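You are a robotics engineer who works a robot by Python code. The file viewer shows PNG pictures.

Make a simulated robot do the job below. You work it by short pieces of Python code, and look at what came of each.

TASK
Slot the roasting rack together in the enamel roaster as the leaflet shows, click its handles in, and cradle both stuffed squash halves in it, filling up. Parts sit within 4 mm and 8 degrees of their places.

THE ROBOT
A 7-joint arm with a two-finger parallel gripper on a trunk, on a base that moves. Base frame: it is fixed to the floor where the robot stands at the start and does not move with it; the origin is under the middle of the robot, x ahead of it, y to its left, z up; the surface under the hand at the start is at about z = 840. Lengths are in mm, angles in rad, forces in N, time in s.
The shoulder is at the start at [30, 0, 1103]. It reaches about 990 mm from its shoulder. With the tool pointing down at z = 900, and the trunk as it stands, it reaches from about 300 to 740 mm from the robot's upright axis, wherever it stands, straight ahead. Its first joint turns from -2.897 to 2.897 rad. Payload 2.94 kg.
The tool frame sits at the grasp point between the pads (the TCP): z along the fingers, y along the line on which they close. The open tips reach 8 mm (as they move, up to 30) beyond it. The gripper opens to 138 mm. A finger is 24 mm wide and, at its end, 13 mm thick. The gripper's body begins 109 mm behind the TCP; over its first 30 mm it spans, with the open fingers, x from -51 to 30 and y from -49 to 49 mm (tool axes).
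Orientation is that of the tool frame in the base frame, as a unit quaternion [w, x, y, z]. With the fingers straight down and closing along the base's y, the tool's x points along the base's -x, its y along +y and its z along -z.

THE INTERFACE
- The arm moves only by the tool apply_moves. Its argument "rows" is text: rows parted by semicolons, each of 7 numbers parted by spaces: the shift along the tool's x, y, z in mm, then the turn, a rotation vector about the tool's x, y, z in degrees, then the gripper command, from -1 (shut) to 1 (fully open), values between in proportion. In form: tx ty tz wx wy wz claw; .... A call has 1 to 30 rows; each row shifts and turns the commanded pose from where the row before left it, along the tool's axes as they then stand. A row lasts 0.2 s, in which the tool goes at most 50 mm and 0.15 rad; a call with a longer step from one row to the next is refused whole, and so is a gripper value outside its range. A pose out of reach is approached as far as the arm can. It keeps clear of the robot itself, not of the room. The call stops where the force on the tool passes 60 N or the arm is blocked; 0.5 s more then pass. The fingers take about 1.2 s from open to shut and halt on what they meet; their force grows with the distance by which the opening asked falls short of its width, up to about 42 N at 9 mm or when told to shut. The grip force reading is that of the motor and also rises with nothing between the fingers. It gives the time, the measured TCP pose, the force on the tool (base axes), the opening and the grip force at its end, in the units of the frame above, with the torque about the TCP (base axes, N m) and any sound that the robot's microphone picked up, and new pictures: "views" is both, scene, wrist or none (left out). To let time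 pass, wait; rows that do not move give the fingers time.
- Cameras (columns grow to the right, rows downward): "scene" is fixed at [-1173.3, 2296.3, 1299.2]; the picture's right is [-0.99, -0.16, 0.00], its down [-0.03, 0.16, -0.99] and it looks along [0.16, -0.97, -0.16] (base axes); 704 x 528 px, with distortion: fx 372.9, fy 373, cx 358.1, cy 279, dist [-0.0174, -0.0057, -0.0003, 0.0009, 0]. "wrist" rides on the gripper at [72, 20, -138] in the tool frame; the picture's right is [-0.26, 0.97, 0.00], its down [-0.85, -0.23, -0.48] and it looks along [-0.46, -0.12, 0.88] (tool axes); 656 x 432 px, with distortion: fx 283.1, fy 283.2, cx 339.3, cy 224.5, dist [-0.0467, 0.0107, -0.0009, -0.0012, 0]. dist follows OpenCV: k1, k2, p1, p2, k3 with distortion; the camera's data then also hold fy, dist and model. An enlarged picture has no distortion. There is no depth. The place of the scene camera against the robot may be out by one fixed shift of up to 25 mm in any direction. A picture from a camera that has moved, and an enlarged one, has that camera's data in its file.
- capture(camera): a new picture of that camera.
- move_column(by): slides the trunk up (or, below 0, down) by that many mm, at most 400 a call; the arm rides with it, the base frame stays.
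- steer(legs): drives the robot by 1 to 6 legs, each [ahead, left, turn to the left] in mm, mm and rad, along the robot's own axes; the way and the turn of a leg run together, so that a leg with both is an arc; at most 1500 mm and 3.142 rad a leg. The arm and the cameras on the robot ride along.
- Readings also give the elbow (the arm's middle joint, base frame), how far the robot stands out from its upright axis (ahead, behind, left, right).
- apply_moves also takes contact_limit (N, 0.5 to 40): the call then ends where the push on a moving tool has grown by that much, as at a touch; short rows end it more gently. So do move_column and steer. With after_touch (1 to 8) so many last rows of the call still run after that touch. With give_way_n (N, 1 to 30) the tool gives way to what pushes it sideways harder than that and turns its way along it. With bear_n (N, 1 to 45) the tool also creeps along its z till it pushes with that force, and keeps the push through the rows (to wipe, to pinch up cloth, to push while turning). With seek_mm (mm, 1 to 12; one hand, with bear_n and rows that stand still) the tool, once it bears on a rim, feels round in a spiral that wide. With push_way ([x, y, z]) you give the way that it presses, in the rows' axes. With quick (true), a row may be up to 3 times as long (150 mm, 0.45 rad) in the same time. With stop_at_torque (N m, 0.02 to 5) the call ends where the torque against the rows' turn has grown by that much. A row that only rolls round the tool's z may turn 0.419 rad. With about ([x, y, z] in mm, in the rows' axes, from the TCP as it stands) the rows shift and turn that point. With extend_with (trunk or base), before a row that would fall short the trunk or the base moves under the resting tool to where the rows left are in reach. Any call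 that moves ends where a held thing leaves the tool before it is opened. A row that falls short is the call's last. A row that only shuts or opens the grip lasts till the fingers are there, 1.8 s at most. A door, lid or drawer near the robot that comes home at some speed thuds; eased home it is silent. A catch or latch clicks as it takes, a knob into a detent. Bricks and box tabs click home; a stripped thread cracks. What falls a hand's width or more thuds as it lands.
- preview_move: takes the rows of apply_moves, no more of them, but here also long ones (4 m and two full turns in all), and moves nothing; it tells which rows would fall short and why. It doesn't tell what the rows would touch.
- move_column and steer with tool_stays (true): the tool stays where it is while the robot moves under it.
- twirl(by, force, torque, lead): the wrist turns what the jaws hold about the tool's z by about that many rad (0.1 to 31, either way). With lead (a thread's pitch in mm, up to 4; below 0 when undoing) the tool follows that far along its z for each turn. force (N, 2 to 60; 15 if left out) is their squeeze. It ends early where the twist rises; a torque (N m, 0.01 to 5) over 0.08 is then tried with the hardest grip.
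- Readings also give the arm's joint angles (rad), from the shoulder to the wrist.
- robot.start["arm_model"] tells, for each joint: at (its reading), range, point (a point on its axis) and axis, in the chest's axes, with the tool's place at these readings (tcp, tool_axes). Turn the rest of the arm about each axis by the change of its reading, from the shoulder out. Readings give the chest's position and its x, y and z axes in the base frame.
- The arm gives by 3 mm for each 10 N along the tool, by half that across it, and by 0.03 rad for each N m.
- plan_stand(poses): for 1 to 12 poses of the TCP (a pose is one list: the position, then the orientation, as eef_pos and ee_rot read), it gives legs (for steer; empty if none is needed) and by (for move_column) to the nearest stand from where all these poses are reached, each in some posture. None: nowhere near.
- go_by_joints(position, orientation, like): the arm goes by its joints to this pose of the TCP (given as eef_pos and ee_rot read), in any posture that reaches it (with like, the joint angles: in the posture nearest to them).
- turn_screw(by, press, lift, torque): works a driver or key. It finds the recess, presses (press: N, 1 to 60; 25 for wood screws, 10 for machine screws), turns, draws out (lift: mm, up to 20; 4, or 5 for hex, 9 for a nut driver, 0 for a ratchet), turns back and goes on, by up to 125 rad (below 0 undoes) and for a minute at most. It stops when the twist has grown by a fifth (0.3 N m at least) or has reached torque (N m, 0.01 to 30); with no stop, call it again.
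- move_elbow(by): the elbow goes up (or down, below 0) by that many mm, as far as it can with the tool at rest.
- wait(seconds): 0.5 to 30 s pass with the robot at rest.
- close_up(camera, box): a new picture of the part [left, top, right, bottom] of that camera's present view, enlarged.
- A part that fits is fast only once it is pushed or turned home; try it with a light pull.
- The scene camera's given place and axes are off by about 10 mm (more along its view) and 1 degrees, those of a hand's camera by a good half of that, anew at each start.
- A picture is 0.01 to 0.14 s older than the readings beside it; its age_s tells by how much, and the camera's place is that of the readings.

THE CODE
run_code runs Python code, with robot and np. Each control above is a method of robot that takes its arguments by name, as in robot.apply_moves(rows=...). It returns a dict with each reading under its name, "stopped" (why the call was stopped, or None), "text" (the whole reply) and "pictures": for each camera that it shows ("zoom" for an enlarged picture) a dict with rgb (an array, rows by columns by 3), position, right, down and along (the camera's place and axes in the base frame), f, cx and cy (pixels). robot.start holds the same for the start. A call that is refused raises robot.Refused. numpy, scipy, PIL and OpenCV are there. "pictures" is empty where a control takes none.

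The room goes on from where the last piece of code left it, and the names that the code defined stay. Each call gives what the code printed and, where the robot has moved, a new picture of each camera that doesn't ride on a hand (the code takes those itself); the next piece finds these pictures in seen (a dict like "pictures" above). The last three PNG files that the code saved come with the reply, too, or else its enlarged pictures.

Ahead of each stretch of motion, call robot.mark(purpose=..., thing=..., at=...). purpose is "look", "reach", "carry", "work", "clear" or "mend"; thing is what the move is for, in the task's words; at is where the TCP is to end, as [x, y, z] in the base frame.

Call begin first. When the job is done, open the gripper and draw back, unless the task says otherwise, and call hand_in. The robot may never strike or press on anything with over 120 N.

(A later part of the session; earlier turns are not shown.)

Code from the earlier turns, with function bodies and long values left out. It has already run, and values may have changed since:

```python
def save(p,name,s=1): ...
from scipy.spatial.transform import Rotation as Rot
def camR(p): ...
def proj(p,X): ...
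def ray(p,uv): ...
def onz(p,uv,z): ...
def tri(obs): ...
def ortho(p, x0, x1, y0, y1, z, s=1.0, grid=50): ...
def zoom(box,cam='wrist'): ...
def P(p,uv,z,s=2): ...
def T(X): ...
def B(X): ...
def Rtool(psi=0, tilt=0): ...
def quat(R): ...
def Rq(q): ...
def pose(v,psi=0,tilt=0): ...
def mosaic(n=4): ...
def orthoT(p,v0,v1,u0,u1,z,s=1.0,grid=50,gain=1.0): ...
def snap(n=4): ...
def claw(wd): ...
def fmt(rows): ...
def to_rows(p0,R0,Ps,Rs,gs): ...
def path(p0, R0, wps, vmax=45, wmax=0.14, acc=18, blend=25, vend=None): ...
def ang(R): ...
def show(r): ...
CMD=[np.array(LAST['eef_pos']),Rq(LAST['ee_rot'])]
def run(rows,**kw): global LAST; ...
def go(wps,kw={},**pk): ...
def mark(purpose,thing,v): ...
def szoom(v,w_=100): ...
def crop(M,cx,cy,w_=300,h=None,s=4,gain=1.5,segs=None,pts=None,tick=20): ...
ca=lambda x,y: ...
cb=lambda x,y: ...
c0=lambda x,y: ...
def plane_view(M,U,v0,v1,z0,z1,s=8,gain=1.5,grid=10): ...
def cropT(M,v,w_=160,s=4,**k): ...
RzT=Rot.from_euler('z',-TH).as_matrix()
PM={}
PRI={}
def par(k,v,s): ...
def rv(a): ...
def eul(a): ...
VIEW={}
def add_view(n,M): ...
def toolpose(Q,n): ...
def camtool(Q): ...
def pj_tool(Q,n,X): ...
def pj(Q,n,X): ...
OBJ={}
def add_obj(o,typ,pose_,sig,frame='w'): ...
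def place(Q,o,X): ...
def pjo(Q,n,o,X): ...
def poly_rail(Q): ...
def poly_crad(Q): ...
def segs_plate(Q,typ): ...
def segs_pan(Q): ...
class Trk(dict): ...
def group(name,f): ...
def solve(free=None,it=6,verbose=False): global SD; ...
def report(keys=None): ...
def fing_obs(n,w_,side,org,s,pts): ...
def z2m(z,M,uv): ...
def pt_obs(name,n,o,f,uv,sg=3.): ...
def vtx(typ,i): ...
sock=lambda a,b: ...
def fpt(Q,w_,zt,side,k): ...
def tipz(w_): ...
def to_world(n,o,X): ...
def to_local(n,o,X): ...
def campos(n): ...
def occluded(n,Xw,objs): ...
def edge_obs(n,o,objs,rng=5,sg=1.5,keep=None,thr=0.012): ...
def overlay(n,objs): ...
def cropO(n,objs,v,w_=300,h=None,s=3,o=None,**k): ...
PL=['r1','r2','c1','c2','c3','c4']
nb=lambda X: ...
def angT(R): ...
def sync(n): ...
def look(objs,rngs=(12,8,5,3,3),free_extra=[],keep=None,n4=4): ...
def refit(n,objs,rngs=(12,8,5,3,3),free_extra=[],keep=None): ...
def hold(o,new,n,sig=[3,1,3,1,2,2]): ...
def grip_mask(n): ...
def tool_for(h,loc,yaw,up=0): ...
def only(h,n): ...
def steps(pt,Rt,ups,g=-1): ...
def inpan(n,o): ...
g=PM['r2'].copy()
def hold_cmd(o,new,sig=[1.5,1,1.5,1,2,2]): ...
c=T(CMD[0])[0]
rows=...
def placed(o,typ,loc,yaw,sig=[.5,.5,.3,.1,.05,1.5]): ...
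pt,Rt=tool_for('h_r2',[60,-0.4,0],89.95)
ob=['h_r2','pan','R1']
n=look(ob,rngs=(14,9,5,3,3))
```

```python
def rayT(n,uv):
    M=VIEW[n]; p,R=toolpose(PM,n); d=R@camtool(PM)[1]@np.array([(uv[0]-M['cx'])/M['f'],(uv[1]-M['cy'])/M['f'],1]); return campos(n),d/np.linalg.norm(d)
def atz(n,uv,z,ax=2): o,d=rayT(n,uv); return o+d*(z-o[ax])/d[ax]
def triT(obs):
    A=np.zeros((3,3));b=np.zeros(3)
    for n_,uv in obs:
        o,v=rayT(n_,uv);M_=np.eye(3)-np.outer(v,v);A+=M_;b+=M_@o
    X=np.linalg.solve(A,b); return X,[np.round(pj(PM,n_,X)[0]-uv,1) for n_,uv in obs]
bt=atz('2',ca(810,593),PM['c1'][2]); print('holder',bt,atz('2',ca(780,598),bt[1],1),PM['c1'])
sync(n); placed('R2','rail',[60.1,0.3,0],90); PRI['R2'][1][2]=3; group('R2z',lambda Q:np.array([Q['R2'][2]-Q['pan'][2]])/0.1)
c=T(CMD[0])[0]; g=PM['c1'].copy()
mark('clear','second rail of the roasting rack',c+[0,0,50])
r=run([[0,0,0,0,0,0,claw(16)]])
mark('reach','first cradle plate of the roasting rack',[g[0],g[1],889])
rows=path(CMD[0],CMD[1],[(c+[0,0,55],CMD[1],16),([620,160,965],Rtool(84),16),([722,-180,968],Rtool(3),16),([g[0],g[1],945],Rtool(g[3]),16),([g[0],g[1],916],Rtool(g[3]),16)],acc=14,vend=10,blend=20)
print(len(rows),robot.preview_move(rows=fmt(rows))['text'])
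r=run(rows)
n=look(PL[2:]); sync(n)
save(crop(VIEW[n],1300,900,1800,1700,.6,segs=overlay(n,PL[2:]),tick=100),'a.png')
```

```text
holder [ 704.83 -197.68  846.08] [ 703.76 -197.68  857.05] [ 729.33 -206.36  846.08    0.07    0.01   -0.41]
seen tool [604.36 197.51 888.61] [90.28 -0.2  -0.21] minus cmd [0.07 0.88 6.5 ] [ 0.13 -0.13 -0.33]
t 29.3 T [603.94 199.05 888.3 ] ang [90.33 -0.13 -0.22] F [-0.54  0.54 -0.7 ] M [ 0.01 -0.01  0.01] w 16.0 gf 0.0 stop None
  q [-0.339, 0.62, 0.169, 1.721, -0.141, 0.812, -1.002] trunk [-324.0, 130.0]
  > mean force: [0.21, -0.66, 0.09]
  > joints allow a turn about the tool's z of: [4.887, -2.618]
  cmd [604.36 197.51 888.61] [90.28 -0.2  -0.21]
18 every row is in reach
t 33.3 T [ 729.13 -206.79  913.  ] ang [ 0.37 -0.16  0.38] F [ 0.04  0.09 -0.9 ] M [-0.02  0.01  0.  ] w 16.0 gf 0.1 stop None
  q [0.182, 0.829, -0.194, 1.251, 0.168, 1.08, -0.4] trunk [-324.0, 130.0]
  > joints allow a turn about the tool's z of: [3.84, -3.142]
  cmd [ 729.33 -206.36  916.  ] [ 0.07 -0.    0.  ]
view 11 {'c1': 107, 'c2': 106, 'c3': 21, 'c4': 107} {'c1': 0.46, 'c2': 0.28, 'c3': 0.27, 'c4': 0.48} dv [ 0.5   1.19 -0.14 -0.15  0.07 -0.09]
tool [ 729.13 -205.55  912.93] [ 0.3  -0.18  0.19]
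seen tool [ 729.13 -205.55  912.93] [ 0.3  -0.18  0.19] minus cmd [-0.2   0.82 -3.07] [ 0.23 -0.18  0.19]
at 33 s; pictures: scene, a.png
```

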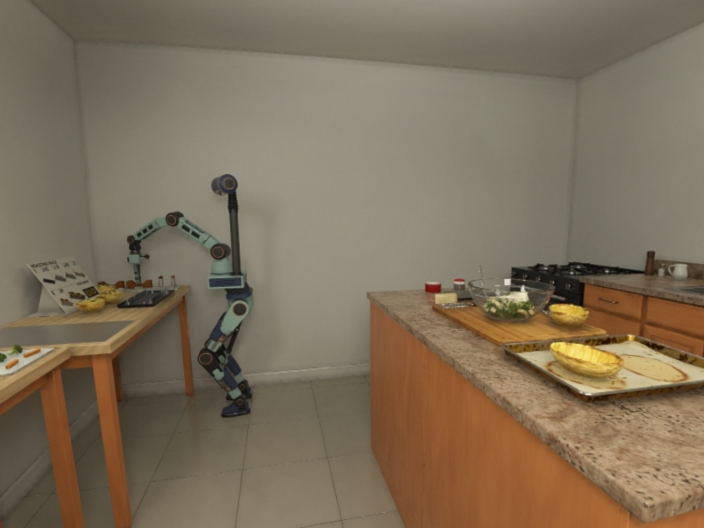

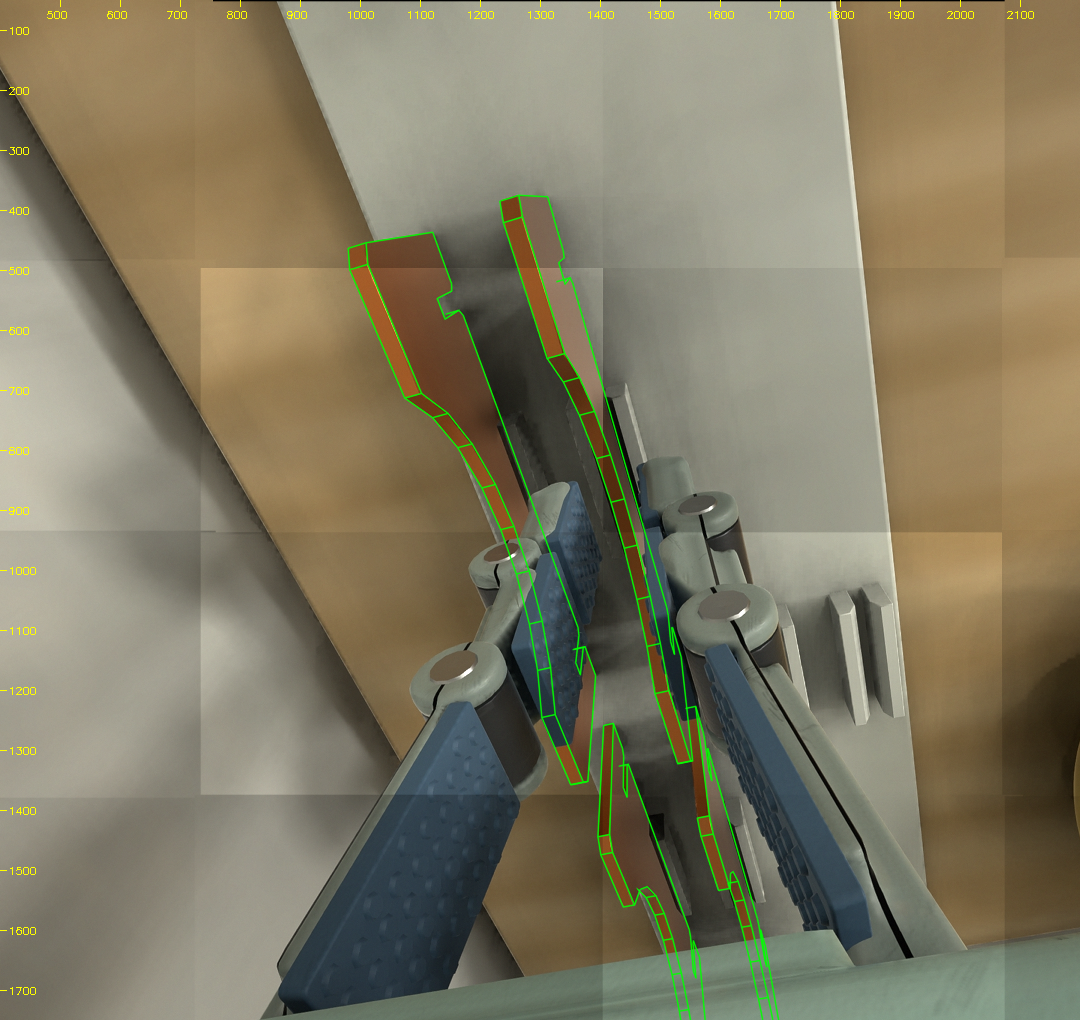

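```python
solve(); sync(n); g=PM['c1'].copy()
r=run(steps(np.array([g[0],g[1]+0.3,g[2]+42.7]),Rtool(g[3]),[18,10,4,0],claw(16))+[[0,0,0,0,0,0,-1]])
n=look(PL[3:]); sync(n); hold_cmd('c1','h_c1',[1,1,.5,1,1,2]); ob=['h_c1']+PL[3:]
refit(n,ob,(8,5,3,3),['h_c1']); report(['h_c1'])
save(crop(VIEW[n],1300,900,1400,1400,.7,segs=overlay(n,ob),tick=100),'a.png')
save(szoom([730,-206,890],60),'b.png',1.4)
```

```text
seen tool [ 729.07 -205.72  912.93] [ 0.32 -0.17  0.22] minus cmd [-0.06 -0.17 -0.  ] [0.02 0.01 0.03]
t 35.1 T [ 730.24 -206.17  889.5 ] ang [-0.21 -0.13 -0.09] F [-1.23 -0.37  0.9 ] M [ 0.   -0.02  0.01] w 3.7 gf 39.2 stop None
  q [0.178, 0.862, -0.194, 1.264, 0.168, 1.033, -0.389] trunk [-324.0, 130.0]
  > joints allow a turn about the tool's z of: [3.84, -3.142]
  cmd [ 729.32 -206.21  888.77] [ 0.07 -0.    0.  ]
view 12 {'c2': 94, 'c3': 0, 'c4': 62} {'c2': 0.29, 'c4': 0.37} dv [-0.03 -0.04  0.15 -0.05 -0.01  0.02]
tool [ 730.37 -206.45  889.14] [-0.14 -0.14 -0.22]
seen tool [ 730.37 -206.45  889.14] [-0.14 -0.14 -0.22] minus cmd [ 1.05 -0.24  0.38] [-0.21 -0.14 -0.22]
view 12 {'h_c1': 84, 'c2': 94, 'c3': 0, 'c4': 62} {'h_c1': 0.46, 'c2': 0.29, 'c4': 0.37} dv [-0.03 -0.04  0.15 -0.04 -0.01  0.02]
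tool [ 730.37 -206.45  889.14] [-0.14 -0.14 -0.22]
h_c1 [  0.87  -0.18  43.04 180.07   0.19 180.06] +- [0.07 0.12 0.32 0.1  0.09 0.12]
at 35 s; pictures: scene, a.png, b.png
```

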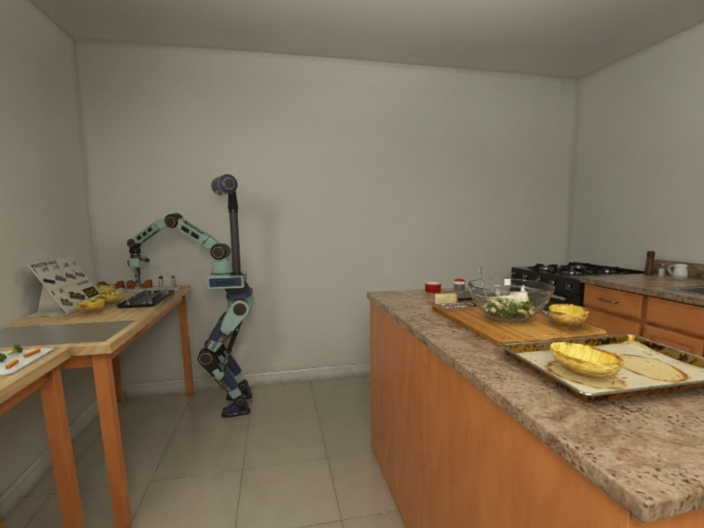

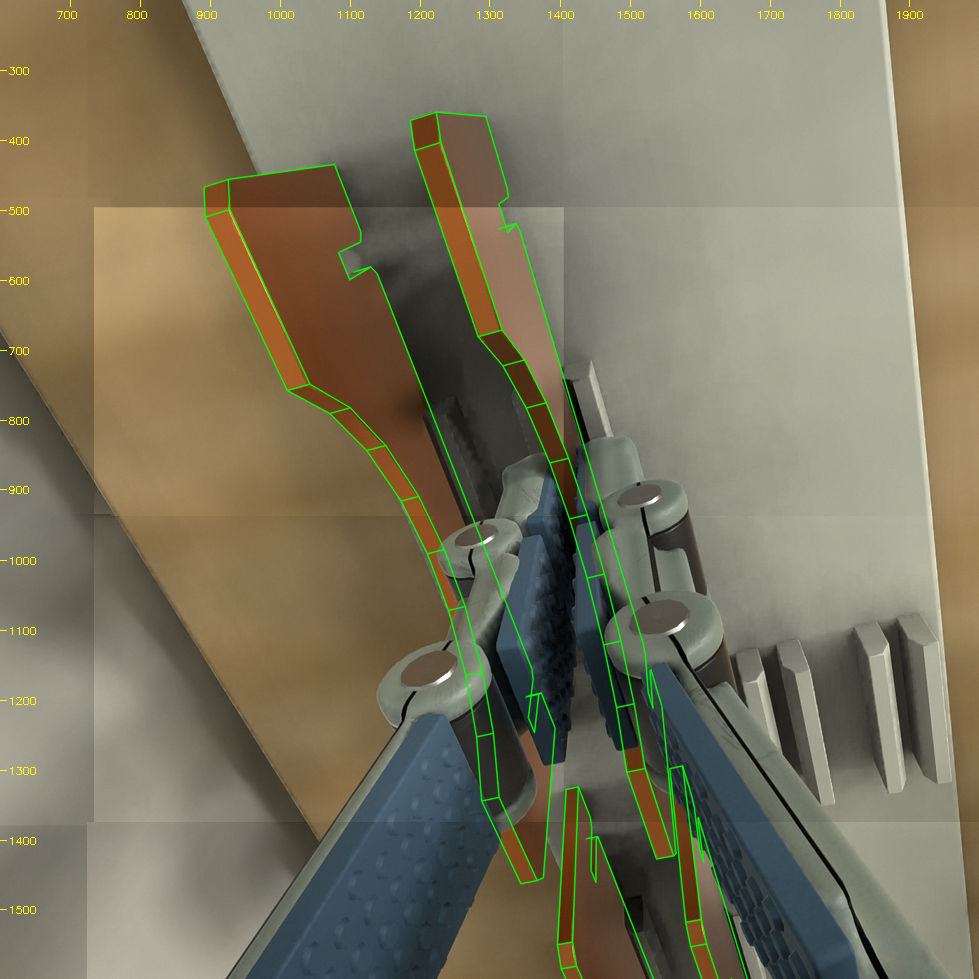

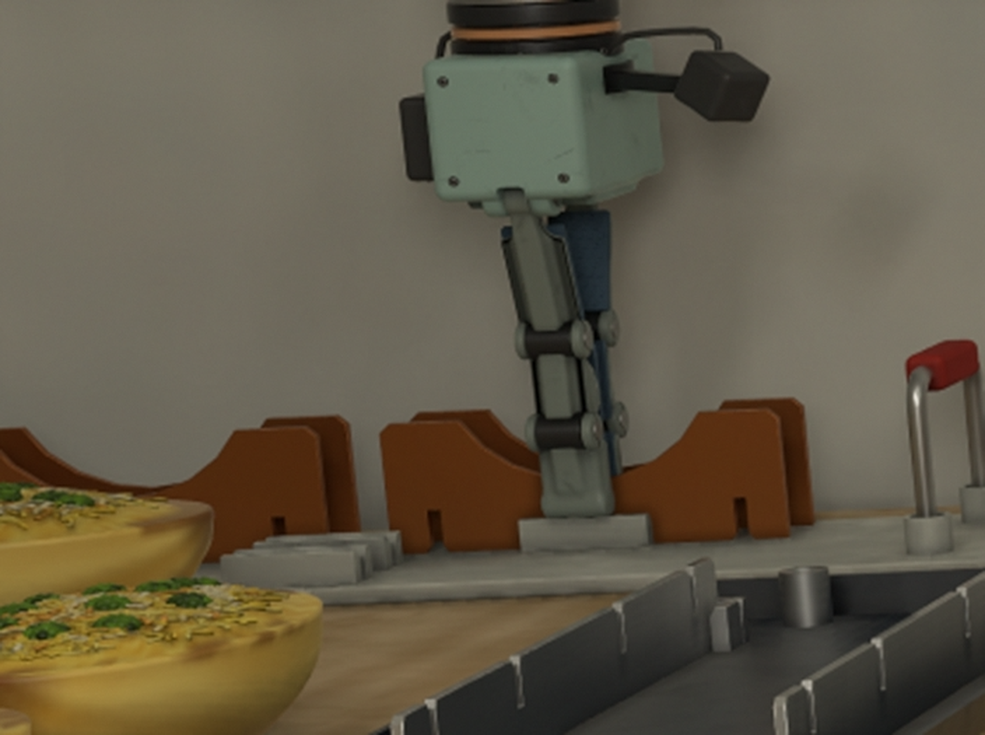

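```python
pt,Rt=tool_for('h_c1',[0,133.1,0],0); print(pt,ang(Rt))
c=T(CMD[0])[0]
mark('carry','first cradle plate of the roasting rack',pt)
rows=path(CMD[0],CMD[1],[(c+[0,0,50],CMD[1],0),([715,-150,972],Rtool(0),0),(pt+[8,-40,82],Rt,0),(pt+[0,0,65],Rt,0),(pt+[0,0,43],Rt,0)],acc=12,vend=9,vmax=45,blend=20)
print(len(rows),robot.preview_move(rows=fmt(rows))['text'])
r=run(rows)
def look_held(h,ob,extra=[]):
    n=look([h]+ob,rngs=(14,9,5,3)); only(h,n); refit(n,[h]+ob,(6,4,3,3),[h]+extra); report([h]+extra); print(inpan(n,h)); return n
ob=['pan','R1','R2']
n=look_held('h_c1',ob,['R2']); print(inpan(n,'R1'),inpan(n,'R2'))
save(crop(VIEW[n],1300,800,1800,1400,.7,segs=overlay(n,ob+['h_c1']),tick=100),'a.png')
```

```text
[545.25 329.58 885.21] [ 0.15 -0.19 -0.06]
19 every row is in reach
t 39.4 T [544.61 330.88 929.9 ] ang [0.15 0.07 0.34] F [-0.09  0.58 -0.4 ] M [-0.03  0.01 -0.01] w 3.7 gf 39.5 stop None
  q [-0.785, 0.606, -0.072, 1.59, 0.054, 0.944, 0.691] trunk [-324.0, 130.0]
  > joints allow a turn about the tool's z of: [2.967, -4.363]
  cmd [545.25 329.58 928.21] [ 0.15 -0.19 -0.06]
view 13 {'h_c1': 81, 'pan': 319, 'R1': 178, 'R2': 130} {'h_c1': 1.25, 'pan': 0.46, 'R1': 0.32, 'R2': 0.61} dv [ 0.36  0.06  0.36 -0.04  0.04  0.03]
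tool [545.02 330.68 930.65] [ 0.21 -0.02  0.29]
view 13 {'h_c1': 81, 'pan': 319, 'R1': 180, 'R2': 132} {'h_c1': 0.26, 'pan': 0.5, 'R1': 0.26, 'R2': 0.5} dv [ 0.36  0.09  0.34 -0.04  0.04  0.04]
tool [545.03 330.71 930.62] [ 0.22 -0.02  0.29]
h_c1 [  1.09  -0.18  43.07 180.04   0.01 179.85] +- [0.07 0.11 0.33 0.09 0.11 0.12]
R2 [604.9  197.04 842.18  90.17   0.    -0.63] +- [0.24 0.15 0.09 0.04 0.04 0.38]
[[-60.31 134.39  45.4 ]
 [ -0.31 134.49  45.38]
 [ 59.69 134.59  45.36]
 [ -0.29 134.35 102.38]]
[[ -59.9  -159.6    -0.03]
 [ -60.22    0.4    -0.01]
 [ -60.55  160.4     0.01]
 [ -59.99    0.4    35.99]] [[  60.75 -159.3     0.  ]
 [  60.48    0.7    -0.  ]
 [  60.22  160.7    -0.01]
 [  60.09    0.7    36.  ]]
at 39 s; pictures: scene, a.png
```

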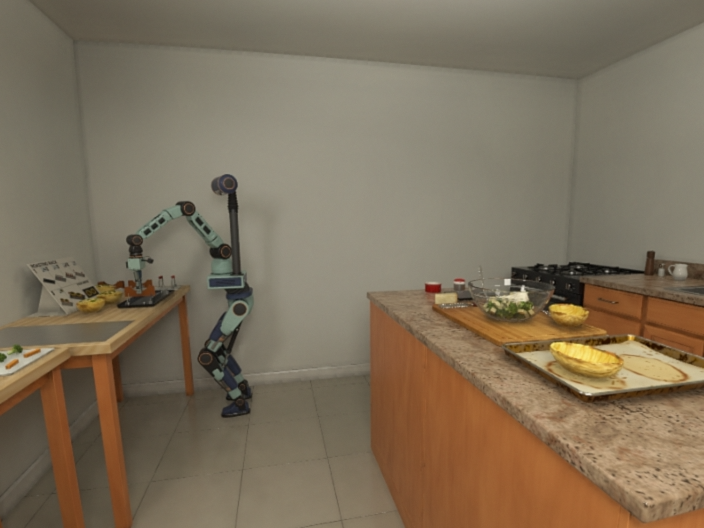

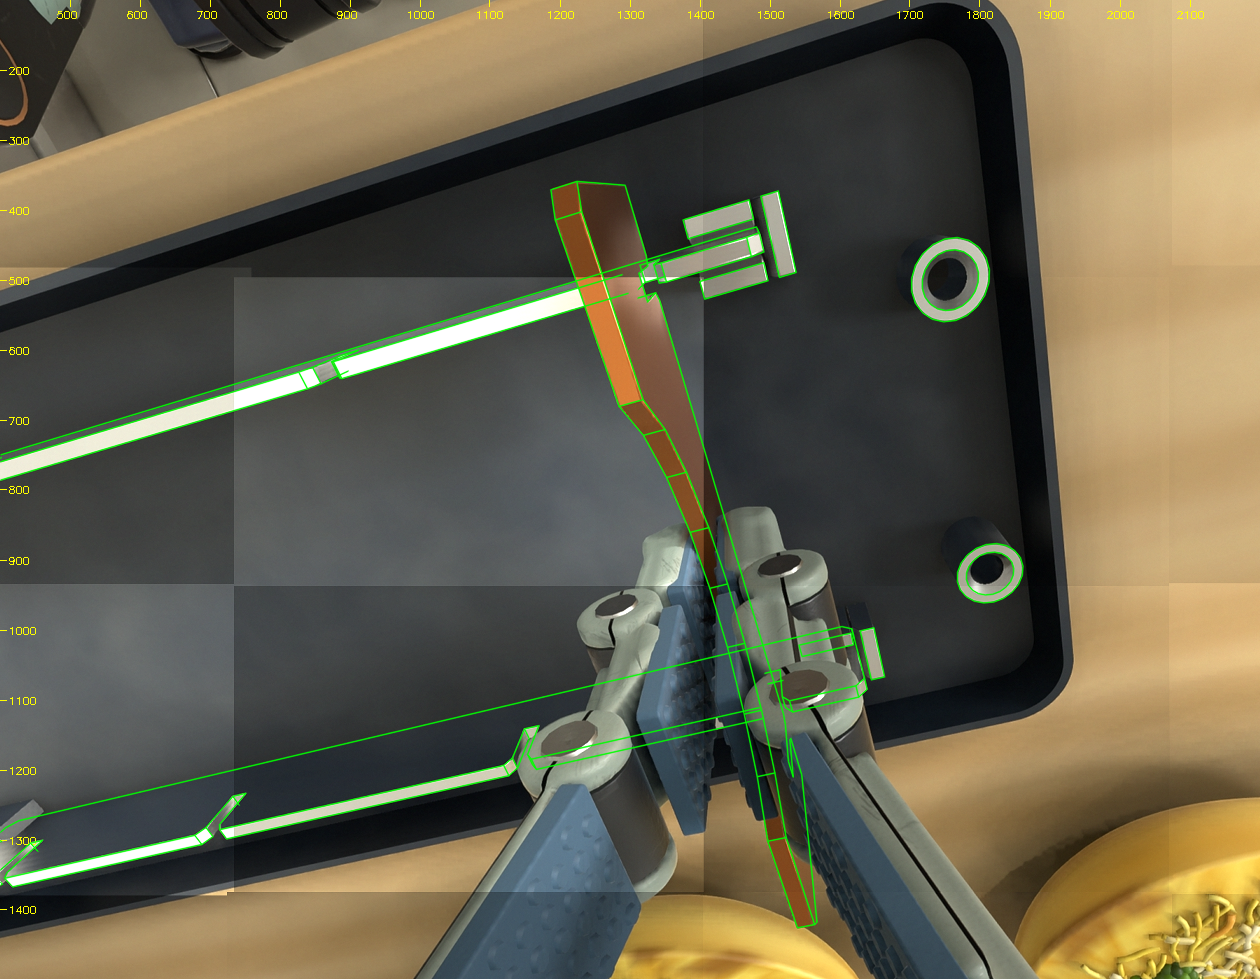

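```python
solve(); sync(n); print(inpan(n,'h_c1'),inpan(n,'R1'),inpan(n,'R2'))
def notch_target(n,u):
    a=[to_local(n,'pan',place(PM,o,np.array([u,0,30.])))[0] for o in ('R1','R2')]; m=(a[0]+a[1])/2; d=a[1]-a[0]
    return np.array([m[0],m[1],0]),np.degrees(np.arctan2(d[1],d[0]))
def lower_cradle(n,h,u,k=0.75):
    loc,yw=notch_target(n,u); pt,Rt=tool_for(h,loc,yw); c=T(CMD[0])[0]
    Rk=Rot.from_rotvec(Rot.from_matrix(Rt@CMD[1].T).as_rotvec()*0.6).as_matrix()@CMD[1]
    now=c+RzT@CMD[1]@PM[h][:3]; aim=pt+RzT@Rt@PM[h][:3]; aim[:2]=now[:2]+k*(aim[:2]-now[:2]); pk=aim-RzT@Rk@PM[h][:3]
    print('from',c,'to',pk,ang(Rk))
    return run(steps(pk,Rk,[40,36.5,33,29,24.5,20,16,11.5,7,3.5,1,-.5,-2,-3.5,-5,-6.5]),contact_limit=8)
r=lower_cradle(n,'h_c1',133)
n=look_held('h_c1',ob)
save(crop(VIEW[n],1300,800,1800,1400,.6,segs=overlay(n,ob+['h_c1']),tick=100),'a.png')
save(szoom([545,250,880],70),'b.png',1.4)
```

```text
seen tool [545.   330.7  930.55] [ 0.22 -0.02  0.3 ] minus cmd [-0.25  1.12  2.34] [0.07 0.17 0.36]
[[-60.3  134.41  45.36]
 [ -0.3  134.52  45.35]
 [ 59.7  134.63  45.34]
 [ -0.28 134.39 102.35]] [[ -59.75 -159.57   -0.02]
 [ -60.15    0.43   -0.01]
 [ -60.56  160.43   -0.01]
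 [ -59.95    0.43   35.99]] [[  60.83 -159.3     0.02]
 [  60.55    0.7     0.  ]
 [  60.26  160.7    -0.02]
 [  60.13    0.7    36.  ]]
from [545.   330.7  930.55] to [545.09 330.04 885.2 ] [ 0.23 -0.01  0.22]
t 43.1 T [545.55 329.21 886.3 ] ang [ 0.15 -0.05  0.36] F [-0.67  0.49  0.2 ] M [ 0.02 -0.04 -0.02] w 3.7 gf 40.3 stop stopped in row 16: the force on the tool changed by as much as was asked; the commanded pose now lies on the row's line, as far along as the tool got
  q [-0.799, 0.674, -0.094, 1.621, 0.084, 0.848, 0.667] trunk [-324.0, 130.0]
  > joints allow a turn about the tool's z of: [2.967, -4.363]
  > stopped in row 16: the force on the tool changed by as much as was asked; the commanded pose now lies on the row's line, as far along as the tool got
  cmd [545.09 330.04 878.7 ] [ 0.23 -0.01  0.22]
view 14 {'h_c1': 70, 'pan': 229, 'R1': 140, 'R2': 129} {'h_c1': 0.25, 'pan': 0.45, 'R1': 0.26, 'R2': 0.69} dv [-0.22 -0.19 -0.96  0.01  0.01  0.01]
tool [544.92 329.39 885.06] [ 0.21 -0.03  0.29]
view 14 {'h_c1': 70, 'pan': 229, 'R1': 141, 'R2': 129} {'h_c1': 0.25, 'pan': 0.48, 'R1': 0.26, 'R2': 0.53} dv [-0.22 -0.19 -0.95  0.01  0.01  0.01]
tool [544.92 329.39 885.06] [ 0.21 -0.03  0.29]
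h_c1 [  1.09  -0.32  42.92 179.99   0.02 179.58] +- [0.08 0.13 0.34 0.11 0.12 0.19]
[[-60.36 132.91   0.01]
 [ -0.36 133.07   0.  ]
 [ 59.64 133.23  -0.01]
 [ -0.35 133.2   57.  ]]
at 43 s; pictures: scene, a.png, b.png
```

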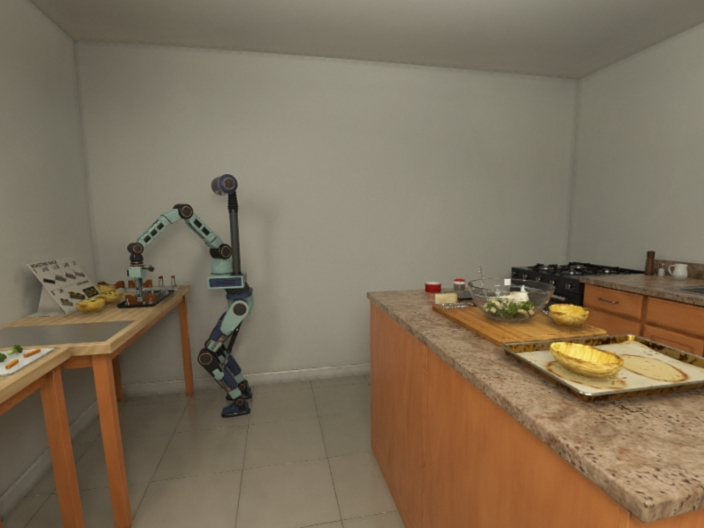

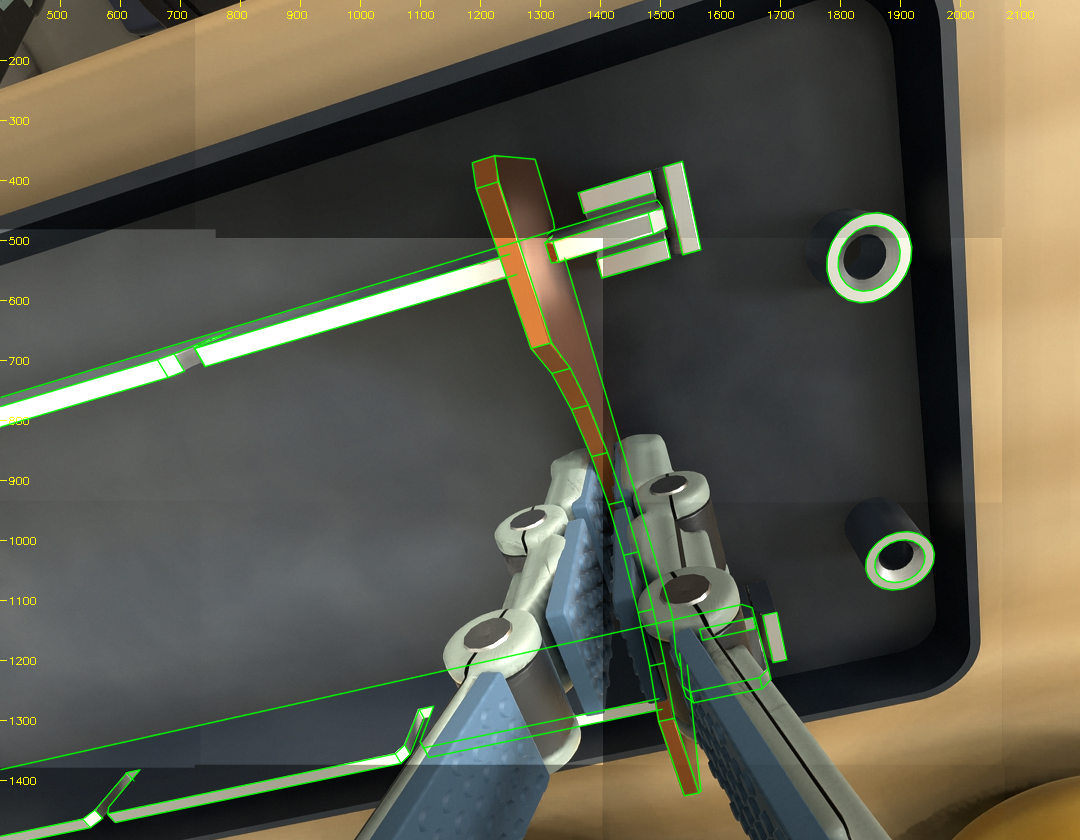

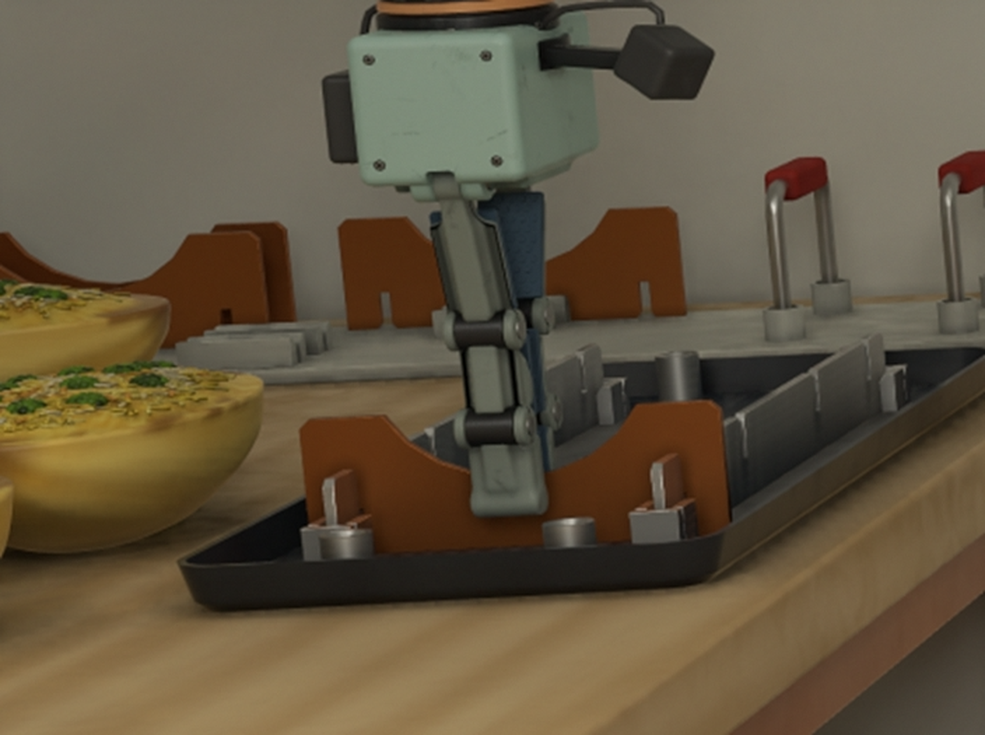

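```python
def drop(h,new,n):
    p,R=toolpose(PM,n); a=PM[h]; e=Rot.from_matrix(R@eul(a[3:])).as_euler('ZYX',degrees=True)
    add_obj(new,OBJ[h][0],list(p+R@a[:3])+list(e),[.5,.5,.3,.3,.2,1.5])
def newer(o,new): add_obj(new,OBJ[o][0],PM[o].copy(),[.5,.5,.1,.15,.05,1.5])
sync(n); drop('h_c1','C1',n)
c=T(CMD[0])[0]; g=PM['c2'].copy()
mark('clear','first cradle plate of the roasting rack',c+[0,0,50])
r=run([[0,0,0,0,0,0,claw(16)]])
mark('reach','second cradle plate of the roasting rack',[g[0],g[1],889])
rows=path(CMD[0],CMD[1],[(c+[0,0,50],CMD[1],16),([560,280,965],Rtool(0),16),([722,-195,970],Rtool(0),16),([g[0],g[1],945],Rtool(g[3]),16),([g[0],g[1],917],Rtool(g[3]),16)],acc=14,vend=10,blend=20,vmax=48)
print(len(rows),robot.preview_move(rows=fmt(rows))['text'])
r=run(rows)
n=look(PL[3:]); sync(n)
c=T(CMD[0])[0]
assert r['stopped'] is None and np.linalg.norm(c[:2]-g[:2])<4 and abs(PM['v'+n][:3]).max()<2.5
r=run(steps(np.array([g[0]-.5,g[1]+0.2,g[2]+42.7]),Rtool(g[3]),[18,10,4,0],claw(16))+[[0,0,0,0,0,0,-1]])
n=look(PL[4:]); sync(n); hold_cmd('c2','h_c2',[1,1,.7,1,1,2]); ob=['h_c2']+PL[4:]
refit(n,ob,(10,8,5,3,3),['h_c2']); report(['h_c2'])
save(crop(VIEW[n],1300,900,1400,1400,.7,segs=overlay(n,ob),tick=100),'a.png')
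```

```text
seen tool [544.92 329.39 885.06] [ 0.21 -0.03  0.29] minus cmd [-0.17 -0.65  6.36] [-0.03 -0.02  0.07]
t 43.6 T [545.51 329.11 886.3 ] ang [ 0.15 -0.05  0.36] F [-0.39  0.37  0.2 ] M [-0.    0.02  0.03] w 15.7 gf 0.1 stop None
  q [-0.799, 0.674, -0.094, 1.621, 0.084, 0.846, 0.667] trunk [-324.0, 130.0]
  > mean force: [0.24, 0.07, 0.22]
  > joints allow a turn about the tool's z of: [2.967, -4.363]
  cmd [544.92 329.39 885.06] [ 0.21 -0.03  0.29]
19 every row is in reach
t 47.9 T [ 727.71 -239.66  920.2 ] ang [ 0.26 -0.13 -0.09] F [-0.65 -0.81  0.3 ] M [-0.02 -0.05  0.03] w 15.7 gf 0.0 stop None
  q [0.216, 0.853, -0.227, 1.194, 0.188, 1.115, -0.454] trunk [-324.0, 130.0]
  > joints allow a turn about the tool's z of: [3.84, -2.967]
  cmd [ 729.23 -239.59  917.  ] [ 0.04 -0.    0.  ]
view 15 {'c2': 102, 'c3': 0, 'c4': 11} {'c2': 0.29, 'c4': 0.19} dv [ 1.14  0.07 -0.91 -0.05 -0.02 -0.05]
tool [ 728.61 -239.03  919.04] [ 0.22 -0.1  -0.17]
seen tool [ 728.61 -239.03  919.04] [ 0.22 -0.1  -0.17] minus cmd [-0.62  0.56  2.04] [ 0.18 -0.1  -0.17]
t 49.7 T [ 730.28 -239.18  890.3 ] ang [-0.1  -0.11  0.02] F [0.47 0.35 1.1 ] M [0.04 0.01 0.01] w 4.0 gf 40.1 stop None
  q [0.222, 0.894, -0.22, 1.208, 0.195, 1.061, -0.456] trunk [-324.0, 130.0]
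  > joints allow a turn about the tool's z of: [3.84, -2.967]
  cmd [ 728.73 -239.39  888.73] [ 0.04 -0.    0.  ]
view 16 {'c3': 0, 'c4': 0} {} dv [0. 0. 0. 0. 0. 0.]
tool [ 729.76 -239.53  889.75] [-0.08 -0.13  0.05]
seen tool [ 729.76 -239.53  889.75] [-0.08 -0.13  0.05] minus cmd [ 1.03 -0.14  1.02] [-0.12 -0.13  0.05]
view 16 {'h_c2': 81, 'c3': 0, 'c4': 0} {'h_c2': 0.48} dv [0. 0. 0. 0. 0. 0.]
tool [ 729.76 -239.53  889.75] [-0.08 -0.13  0.05]
h_c2 [  0.54  -0.28  43.5  180.02   0.02 179.96] +- [0.07 0.12 0.39 0.1  0.12 0.13]
at 50 s; pictures: scene, a.png
```

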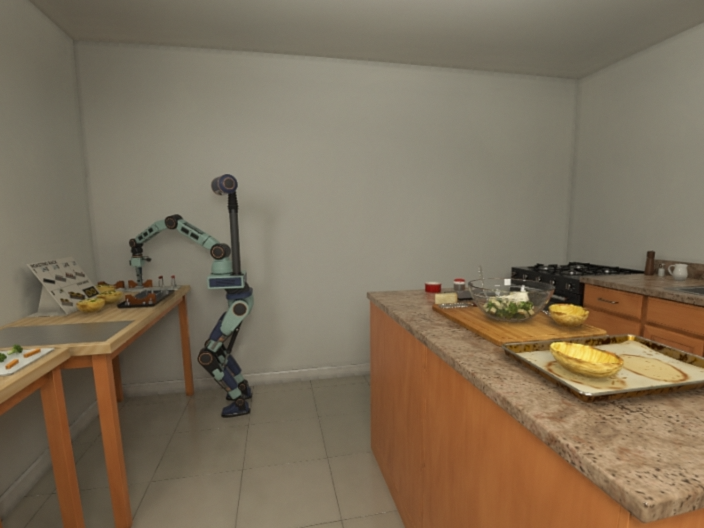

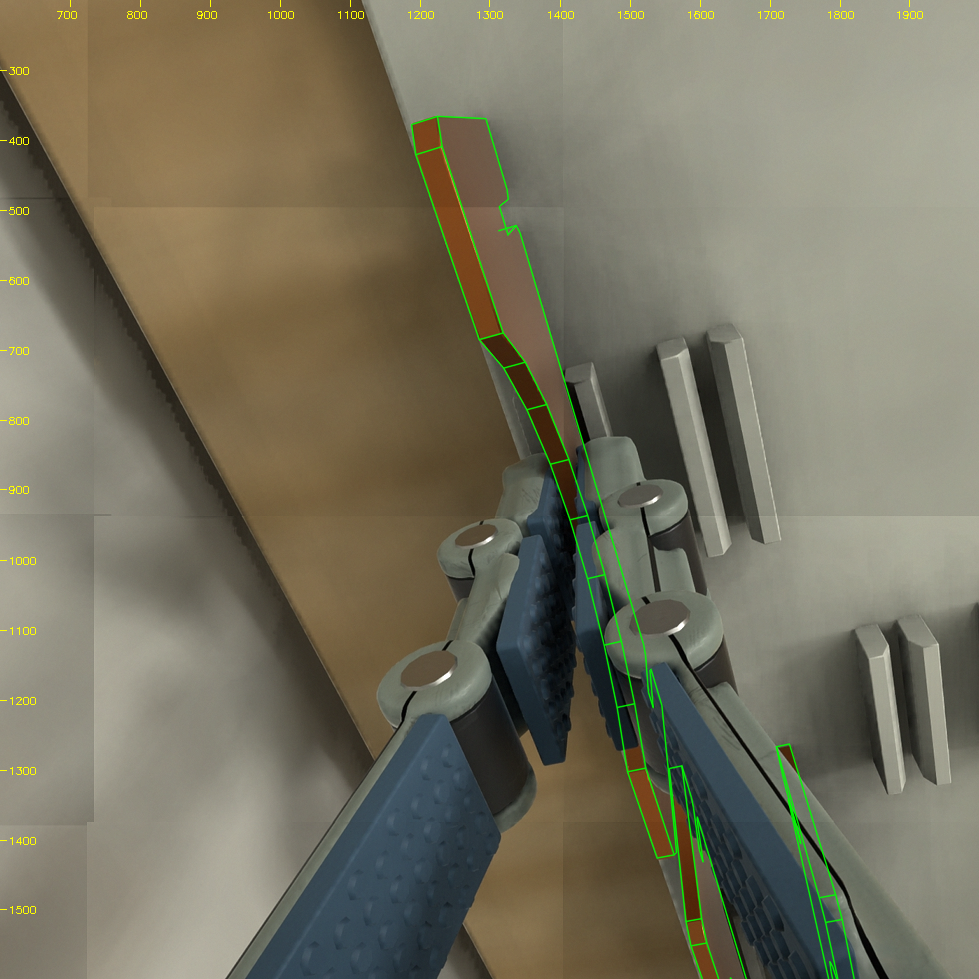

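```python
pt,Rt=tool_for('h_c2',[0,53.3,0],0); print(pt,ang(Rt))
c=T(CMD[0])[0]
mark('carry','second cradle plate of the roasting rack',pt)
rows=path(CMD[0],CMD[1],[(c+[0,0,50],CMD[1],0),([720,-180,972],Rtool(0),0),(pt+[8,-40,82],Rt,0),(pt+[0,0,65],Rt,0),(pt+[0,0,43],Rt,0)],acc=12,vend=9,vmax=45,blend=20)
print(len(rows),robot.preview_move(rows=fmt(rows))['text'])
r=run(rows)
ob=['pan','R1','R2','C1']
n=look_held('h_c2',ob,['C1']); print(inpan(n,'C1'))
save(crop(VIEW[n],1500,800,2000,1400,.65,segs=overlay(n,ob+['h_c2']),tick=100),'a.png')
```

```text
[544.82 249.76 885.65] [ 0.09 -0.02  0.04]
18 every row is in reach
t 53.6 T [545.19 248.78 924.9 ] ang [-0.1  -0.13 -0.09] F [ 0.28 -0.11 -0.4 ] M [ 0.01  0.01 -0.02] w 4.0 gf 40.0 stop None
  q [-0.7, 0.501, -0.11, 1.794, 0.07, 0.852, 0.559] trunk [-324.0, 130.0]
  > joints allow a turn about the tool's z of: [3.142, -4.363]
  cmd [544.82 249.76 928.65] [ 0.09 -0.02  0.04]
view 17 {'h_c2': 84, 'pan': 433, 'R1': 214, 'R2': 173, 'C1': 167} {'h_c2': 0.75, 'pan': 0.25, 'R1': 0.27, 'R2': 0.79, 'C1': 0.52} dv [-0.26  0.6   0.6   0.02  0.    0.02]
tool [544.58 249.96 924.81] [-0.05 -0.13 -0.13]
view 17 {'h_c2': 84, 'pan': 432, 'R1': 213, 'R2': 173, 'C1': 167} {'h_c2': 0.26, 'pan': 0.25, 'R1': 0.26, 'R2': 0.75, 'C1': 0.26} dv [-0.24  0.7   0.58 -0.    0.01  0.02]
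tool [544.6  250.05 924.79] [-0.06 -0.13 -0.15]
h_c2 [  0.63  -0.19  43.16 180.07  -0.05 179.91] +- [0.07 0.11 0.36 0.09 0.1  0.13]
C1 [543.88 329.64 842.12   0.13  -0.04   0.15] +- [0.07 0.09 0.13 0.04 0.09 0.1 ]
[[-60.39  53.74  39.69]
 [ -0.39  53.53  39.49]
 [ 59.61  53.33  39.29]
 [ -0.2   53.77  96.49]]
[[-60.28 133.36  -0.06]
 [ -0.28 133.42  -0.02]
 [ 59.72 133.48   0.01]
 [ -0.32 133.27  56.98]]
at 54 s; pictures: scene, a.png
```

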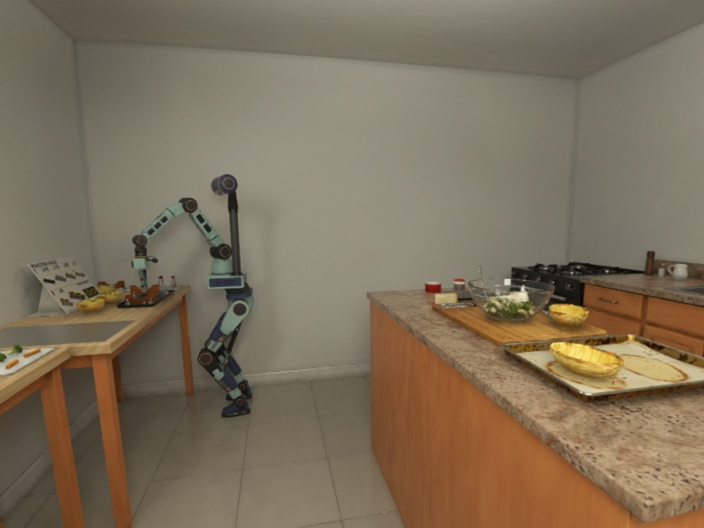

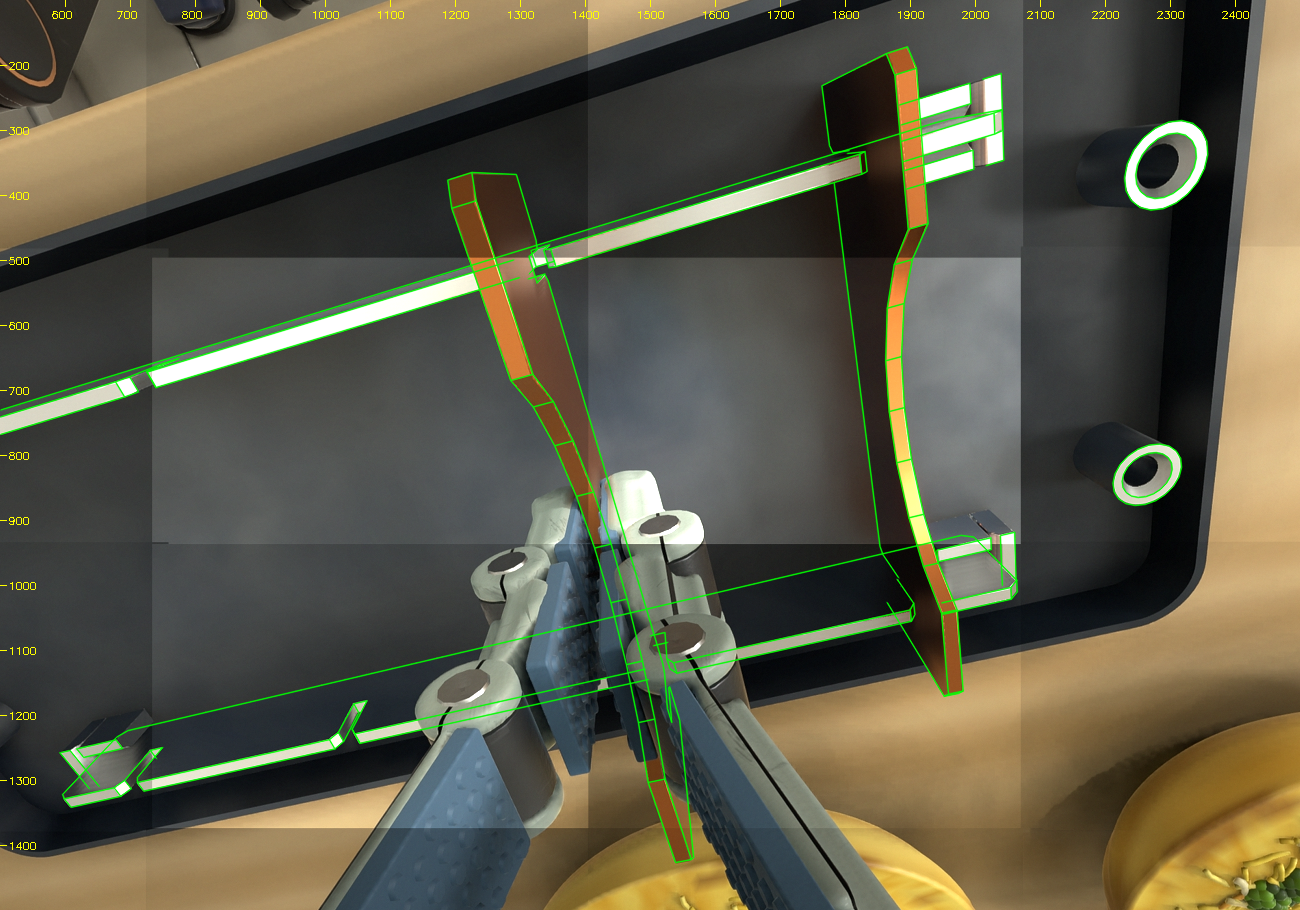

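```python
sync(n)
def lower_cradle(n,h,u,k=0.75):
    loc,yw=notch_target(n,u); pt,Rt=tool_for(h,loc,yw); c=T(CMD[0])[0]
    Rk=Rot.from_rotvec(Rot.from_matrix(Rt@CMD[1].T).as_rotvec()*0.6).as_matrix()@CMD[1]
    now=c+RzT@CMD[1]@PM[h][:3]; aim=pt+RzT@Rt@PM[h][:3]; aim[:2]=now[:2]+k*(aim[:2]-now[:2]); pk=aim-RzT@Rk@PM[h][:3]
    print('from',c,'to',pk,ang(Rk))
    ups=[u_ for u_ in [44,40,36.5,33,29,24.5,20,16,11.5,7,3.5,1,-.5,-2,-3.5,-5,-6.5,-8] if u_<c[2]-pk[2]-2]
    return run(steps(pk,Rk,ups),contact_limit=8)
r=lower_cradle(n,'h_c2',53)
n=look_held('h_c2',ob)
save(crop(VIEW[n],1500,800,2000,1400,.55,segs=overlay(n,ob+['h_c2']),tick=100),'a.png')
save(szoom([545,250,880],70),'b.png',1.4)
```

```text
seen tool [544.6  250.05 924.79] [-0.06 -0.13 -0.15] minus cmd [-0.22  0.29 -3.86] [-0.15 -0.11 -0.19]
from [544.6  250.05 924.79] to [544.81 249.97 885.3 ] [ 0.14 -0.02 -0.01]
t 57.1 T [544.47 247.78 886.1 ] ang [ 0.15  0.09 -0.13] F [-0.48  0.95  0.9 ] M [ 0.02 -0.03  0.02] w 4.0 gf 39.6 stop stopped in row 15: the force on the tool changed by as much as was asked; the commanded pose now lies on the row's line, as far along as the tool got
  q [-0.689, 0.567, -0.099, 1.822, 0.075, 0.757, 0.546] trunk [-323.0, 130.0]
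  > joints allow a turn about the tool's z of: [3.142, -4.363]
  > stopped in row 15: the force on the tool changed by as much as was asked; the commanded pose now lies on the row's line, as far along as the tool got
  cmd [544.81 249.97 877.3 ] [ 0.14 -0.02 -0.01]
view 18 {'h_c2': 73, 'pan': 321, 'R1': 148, 'R2': 127, 'C1': 159} {'h_c2': 0.5, 'pan': 0.48, 'R1': 1.18, 'R2': 0.97, 'C1': 0.55} dv [ 0.26  1.03 -0.34  0.05 -0.09 -0.01]
tool [544.86 248.86 885.01] [ 0.27  0.19 -0.12]
view 18 {'h_c2': 73, 'pan': 323, 'R1': 141, 'R2': 129, 'C1': 156} {'h_c2': 0.25, 'pan': 0.49, 'R1': 1.28, 'R2': 0.98, 'C1': 0.46} dv [ 0.27  1.01 -0.32  0.05 -0.07 -0.01]
tool [544.87 248.84 885.03] [ 0.27  0.17 -0.12]
h_c2 [  0.52  -0.19  42.88 180.12  -0.01 179.86] +- [0.09 0.13 0.38 0.1  0.12 0.17]
[[-59.79  52.26  -0.17]
 [  0.21  52.34  -0.01]
 [ 60.21  52.43   0.16]
 [  0.05  52.6   56.99]]
at 57 s; pictures: scene, a.png, b.png
```

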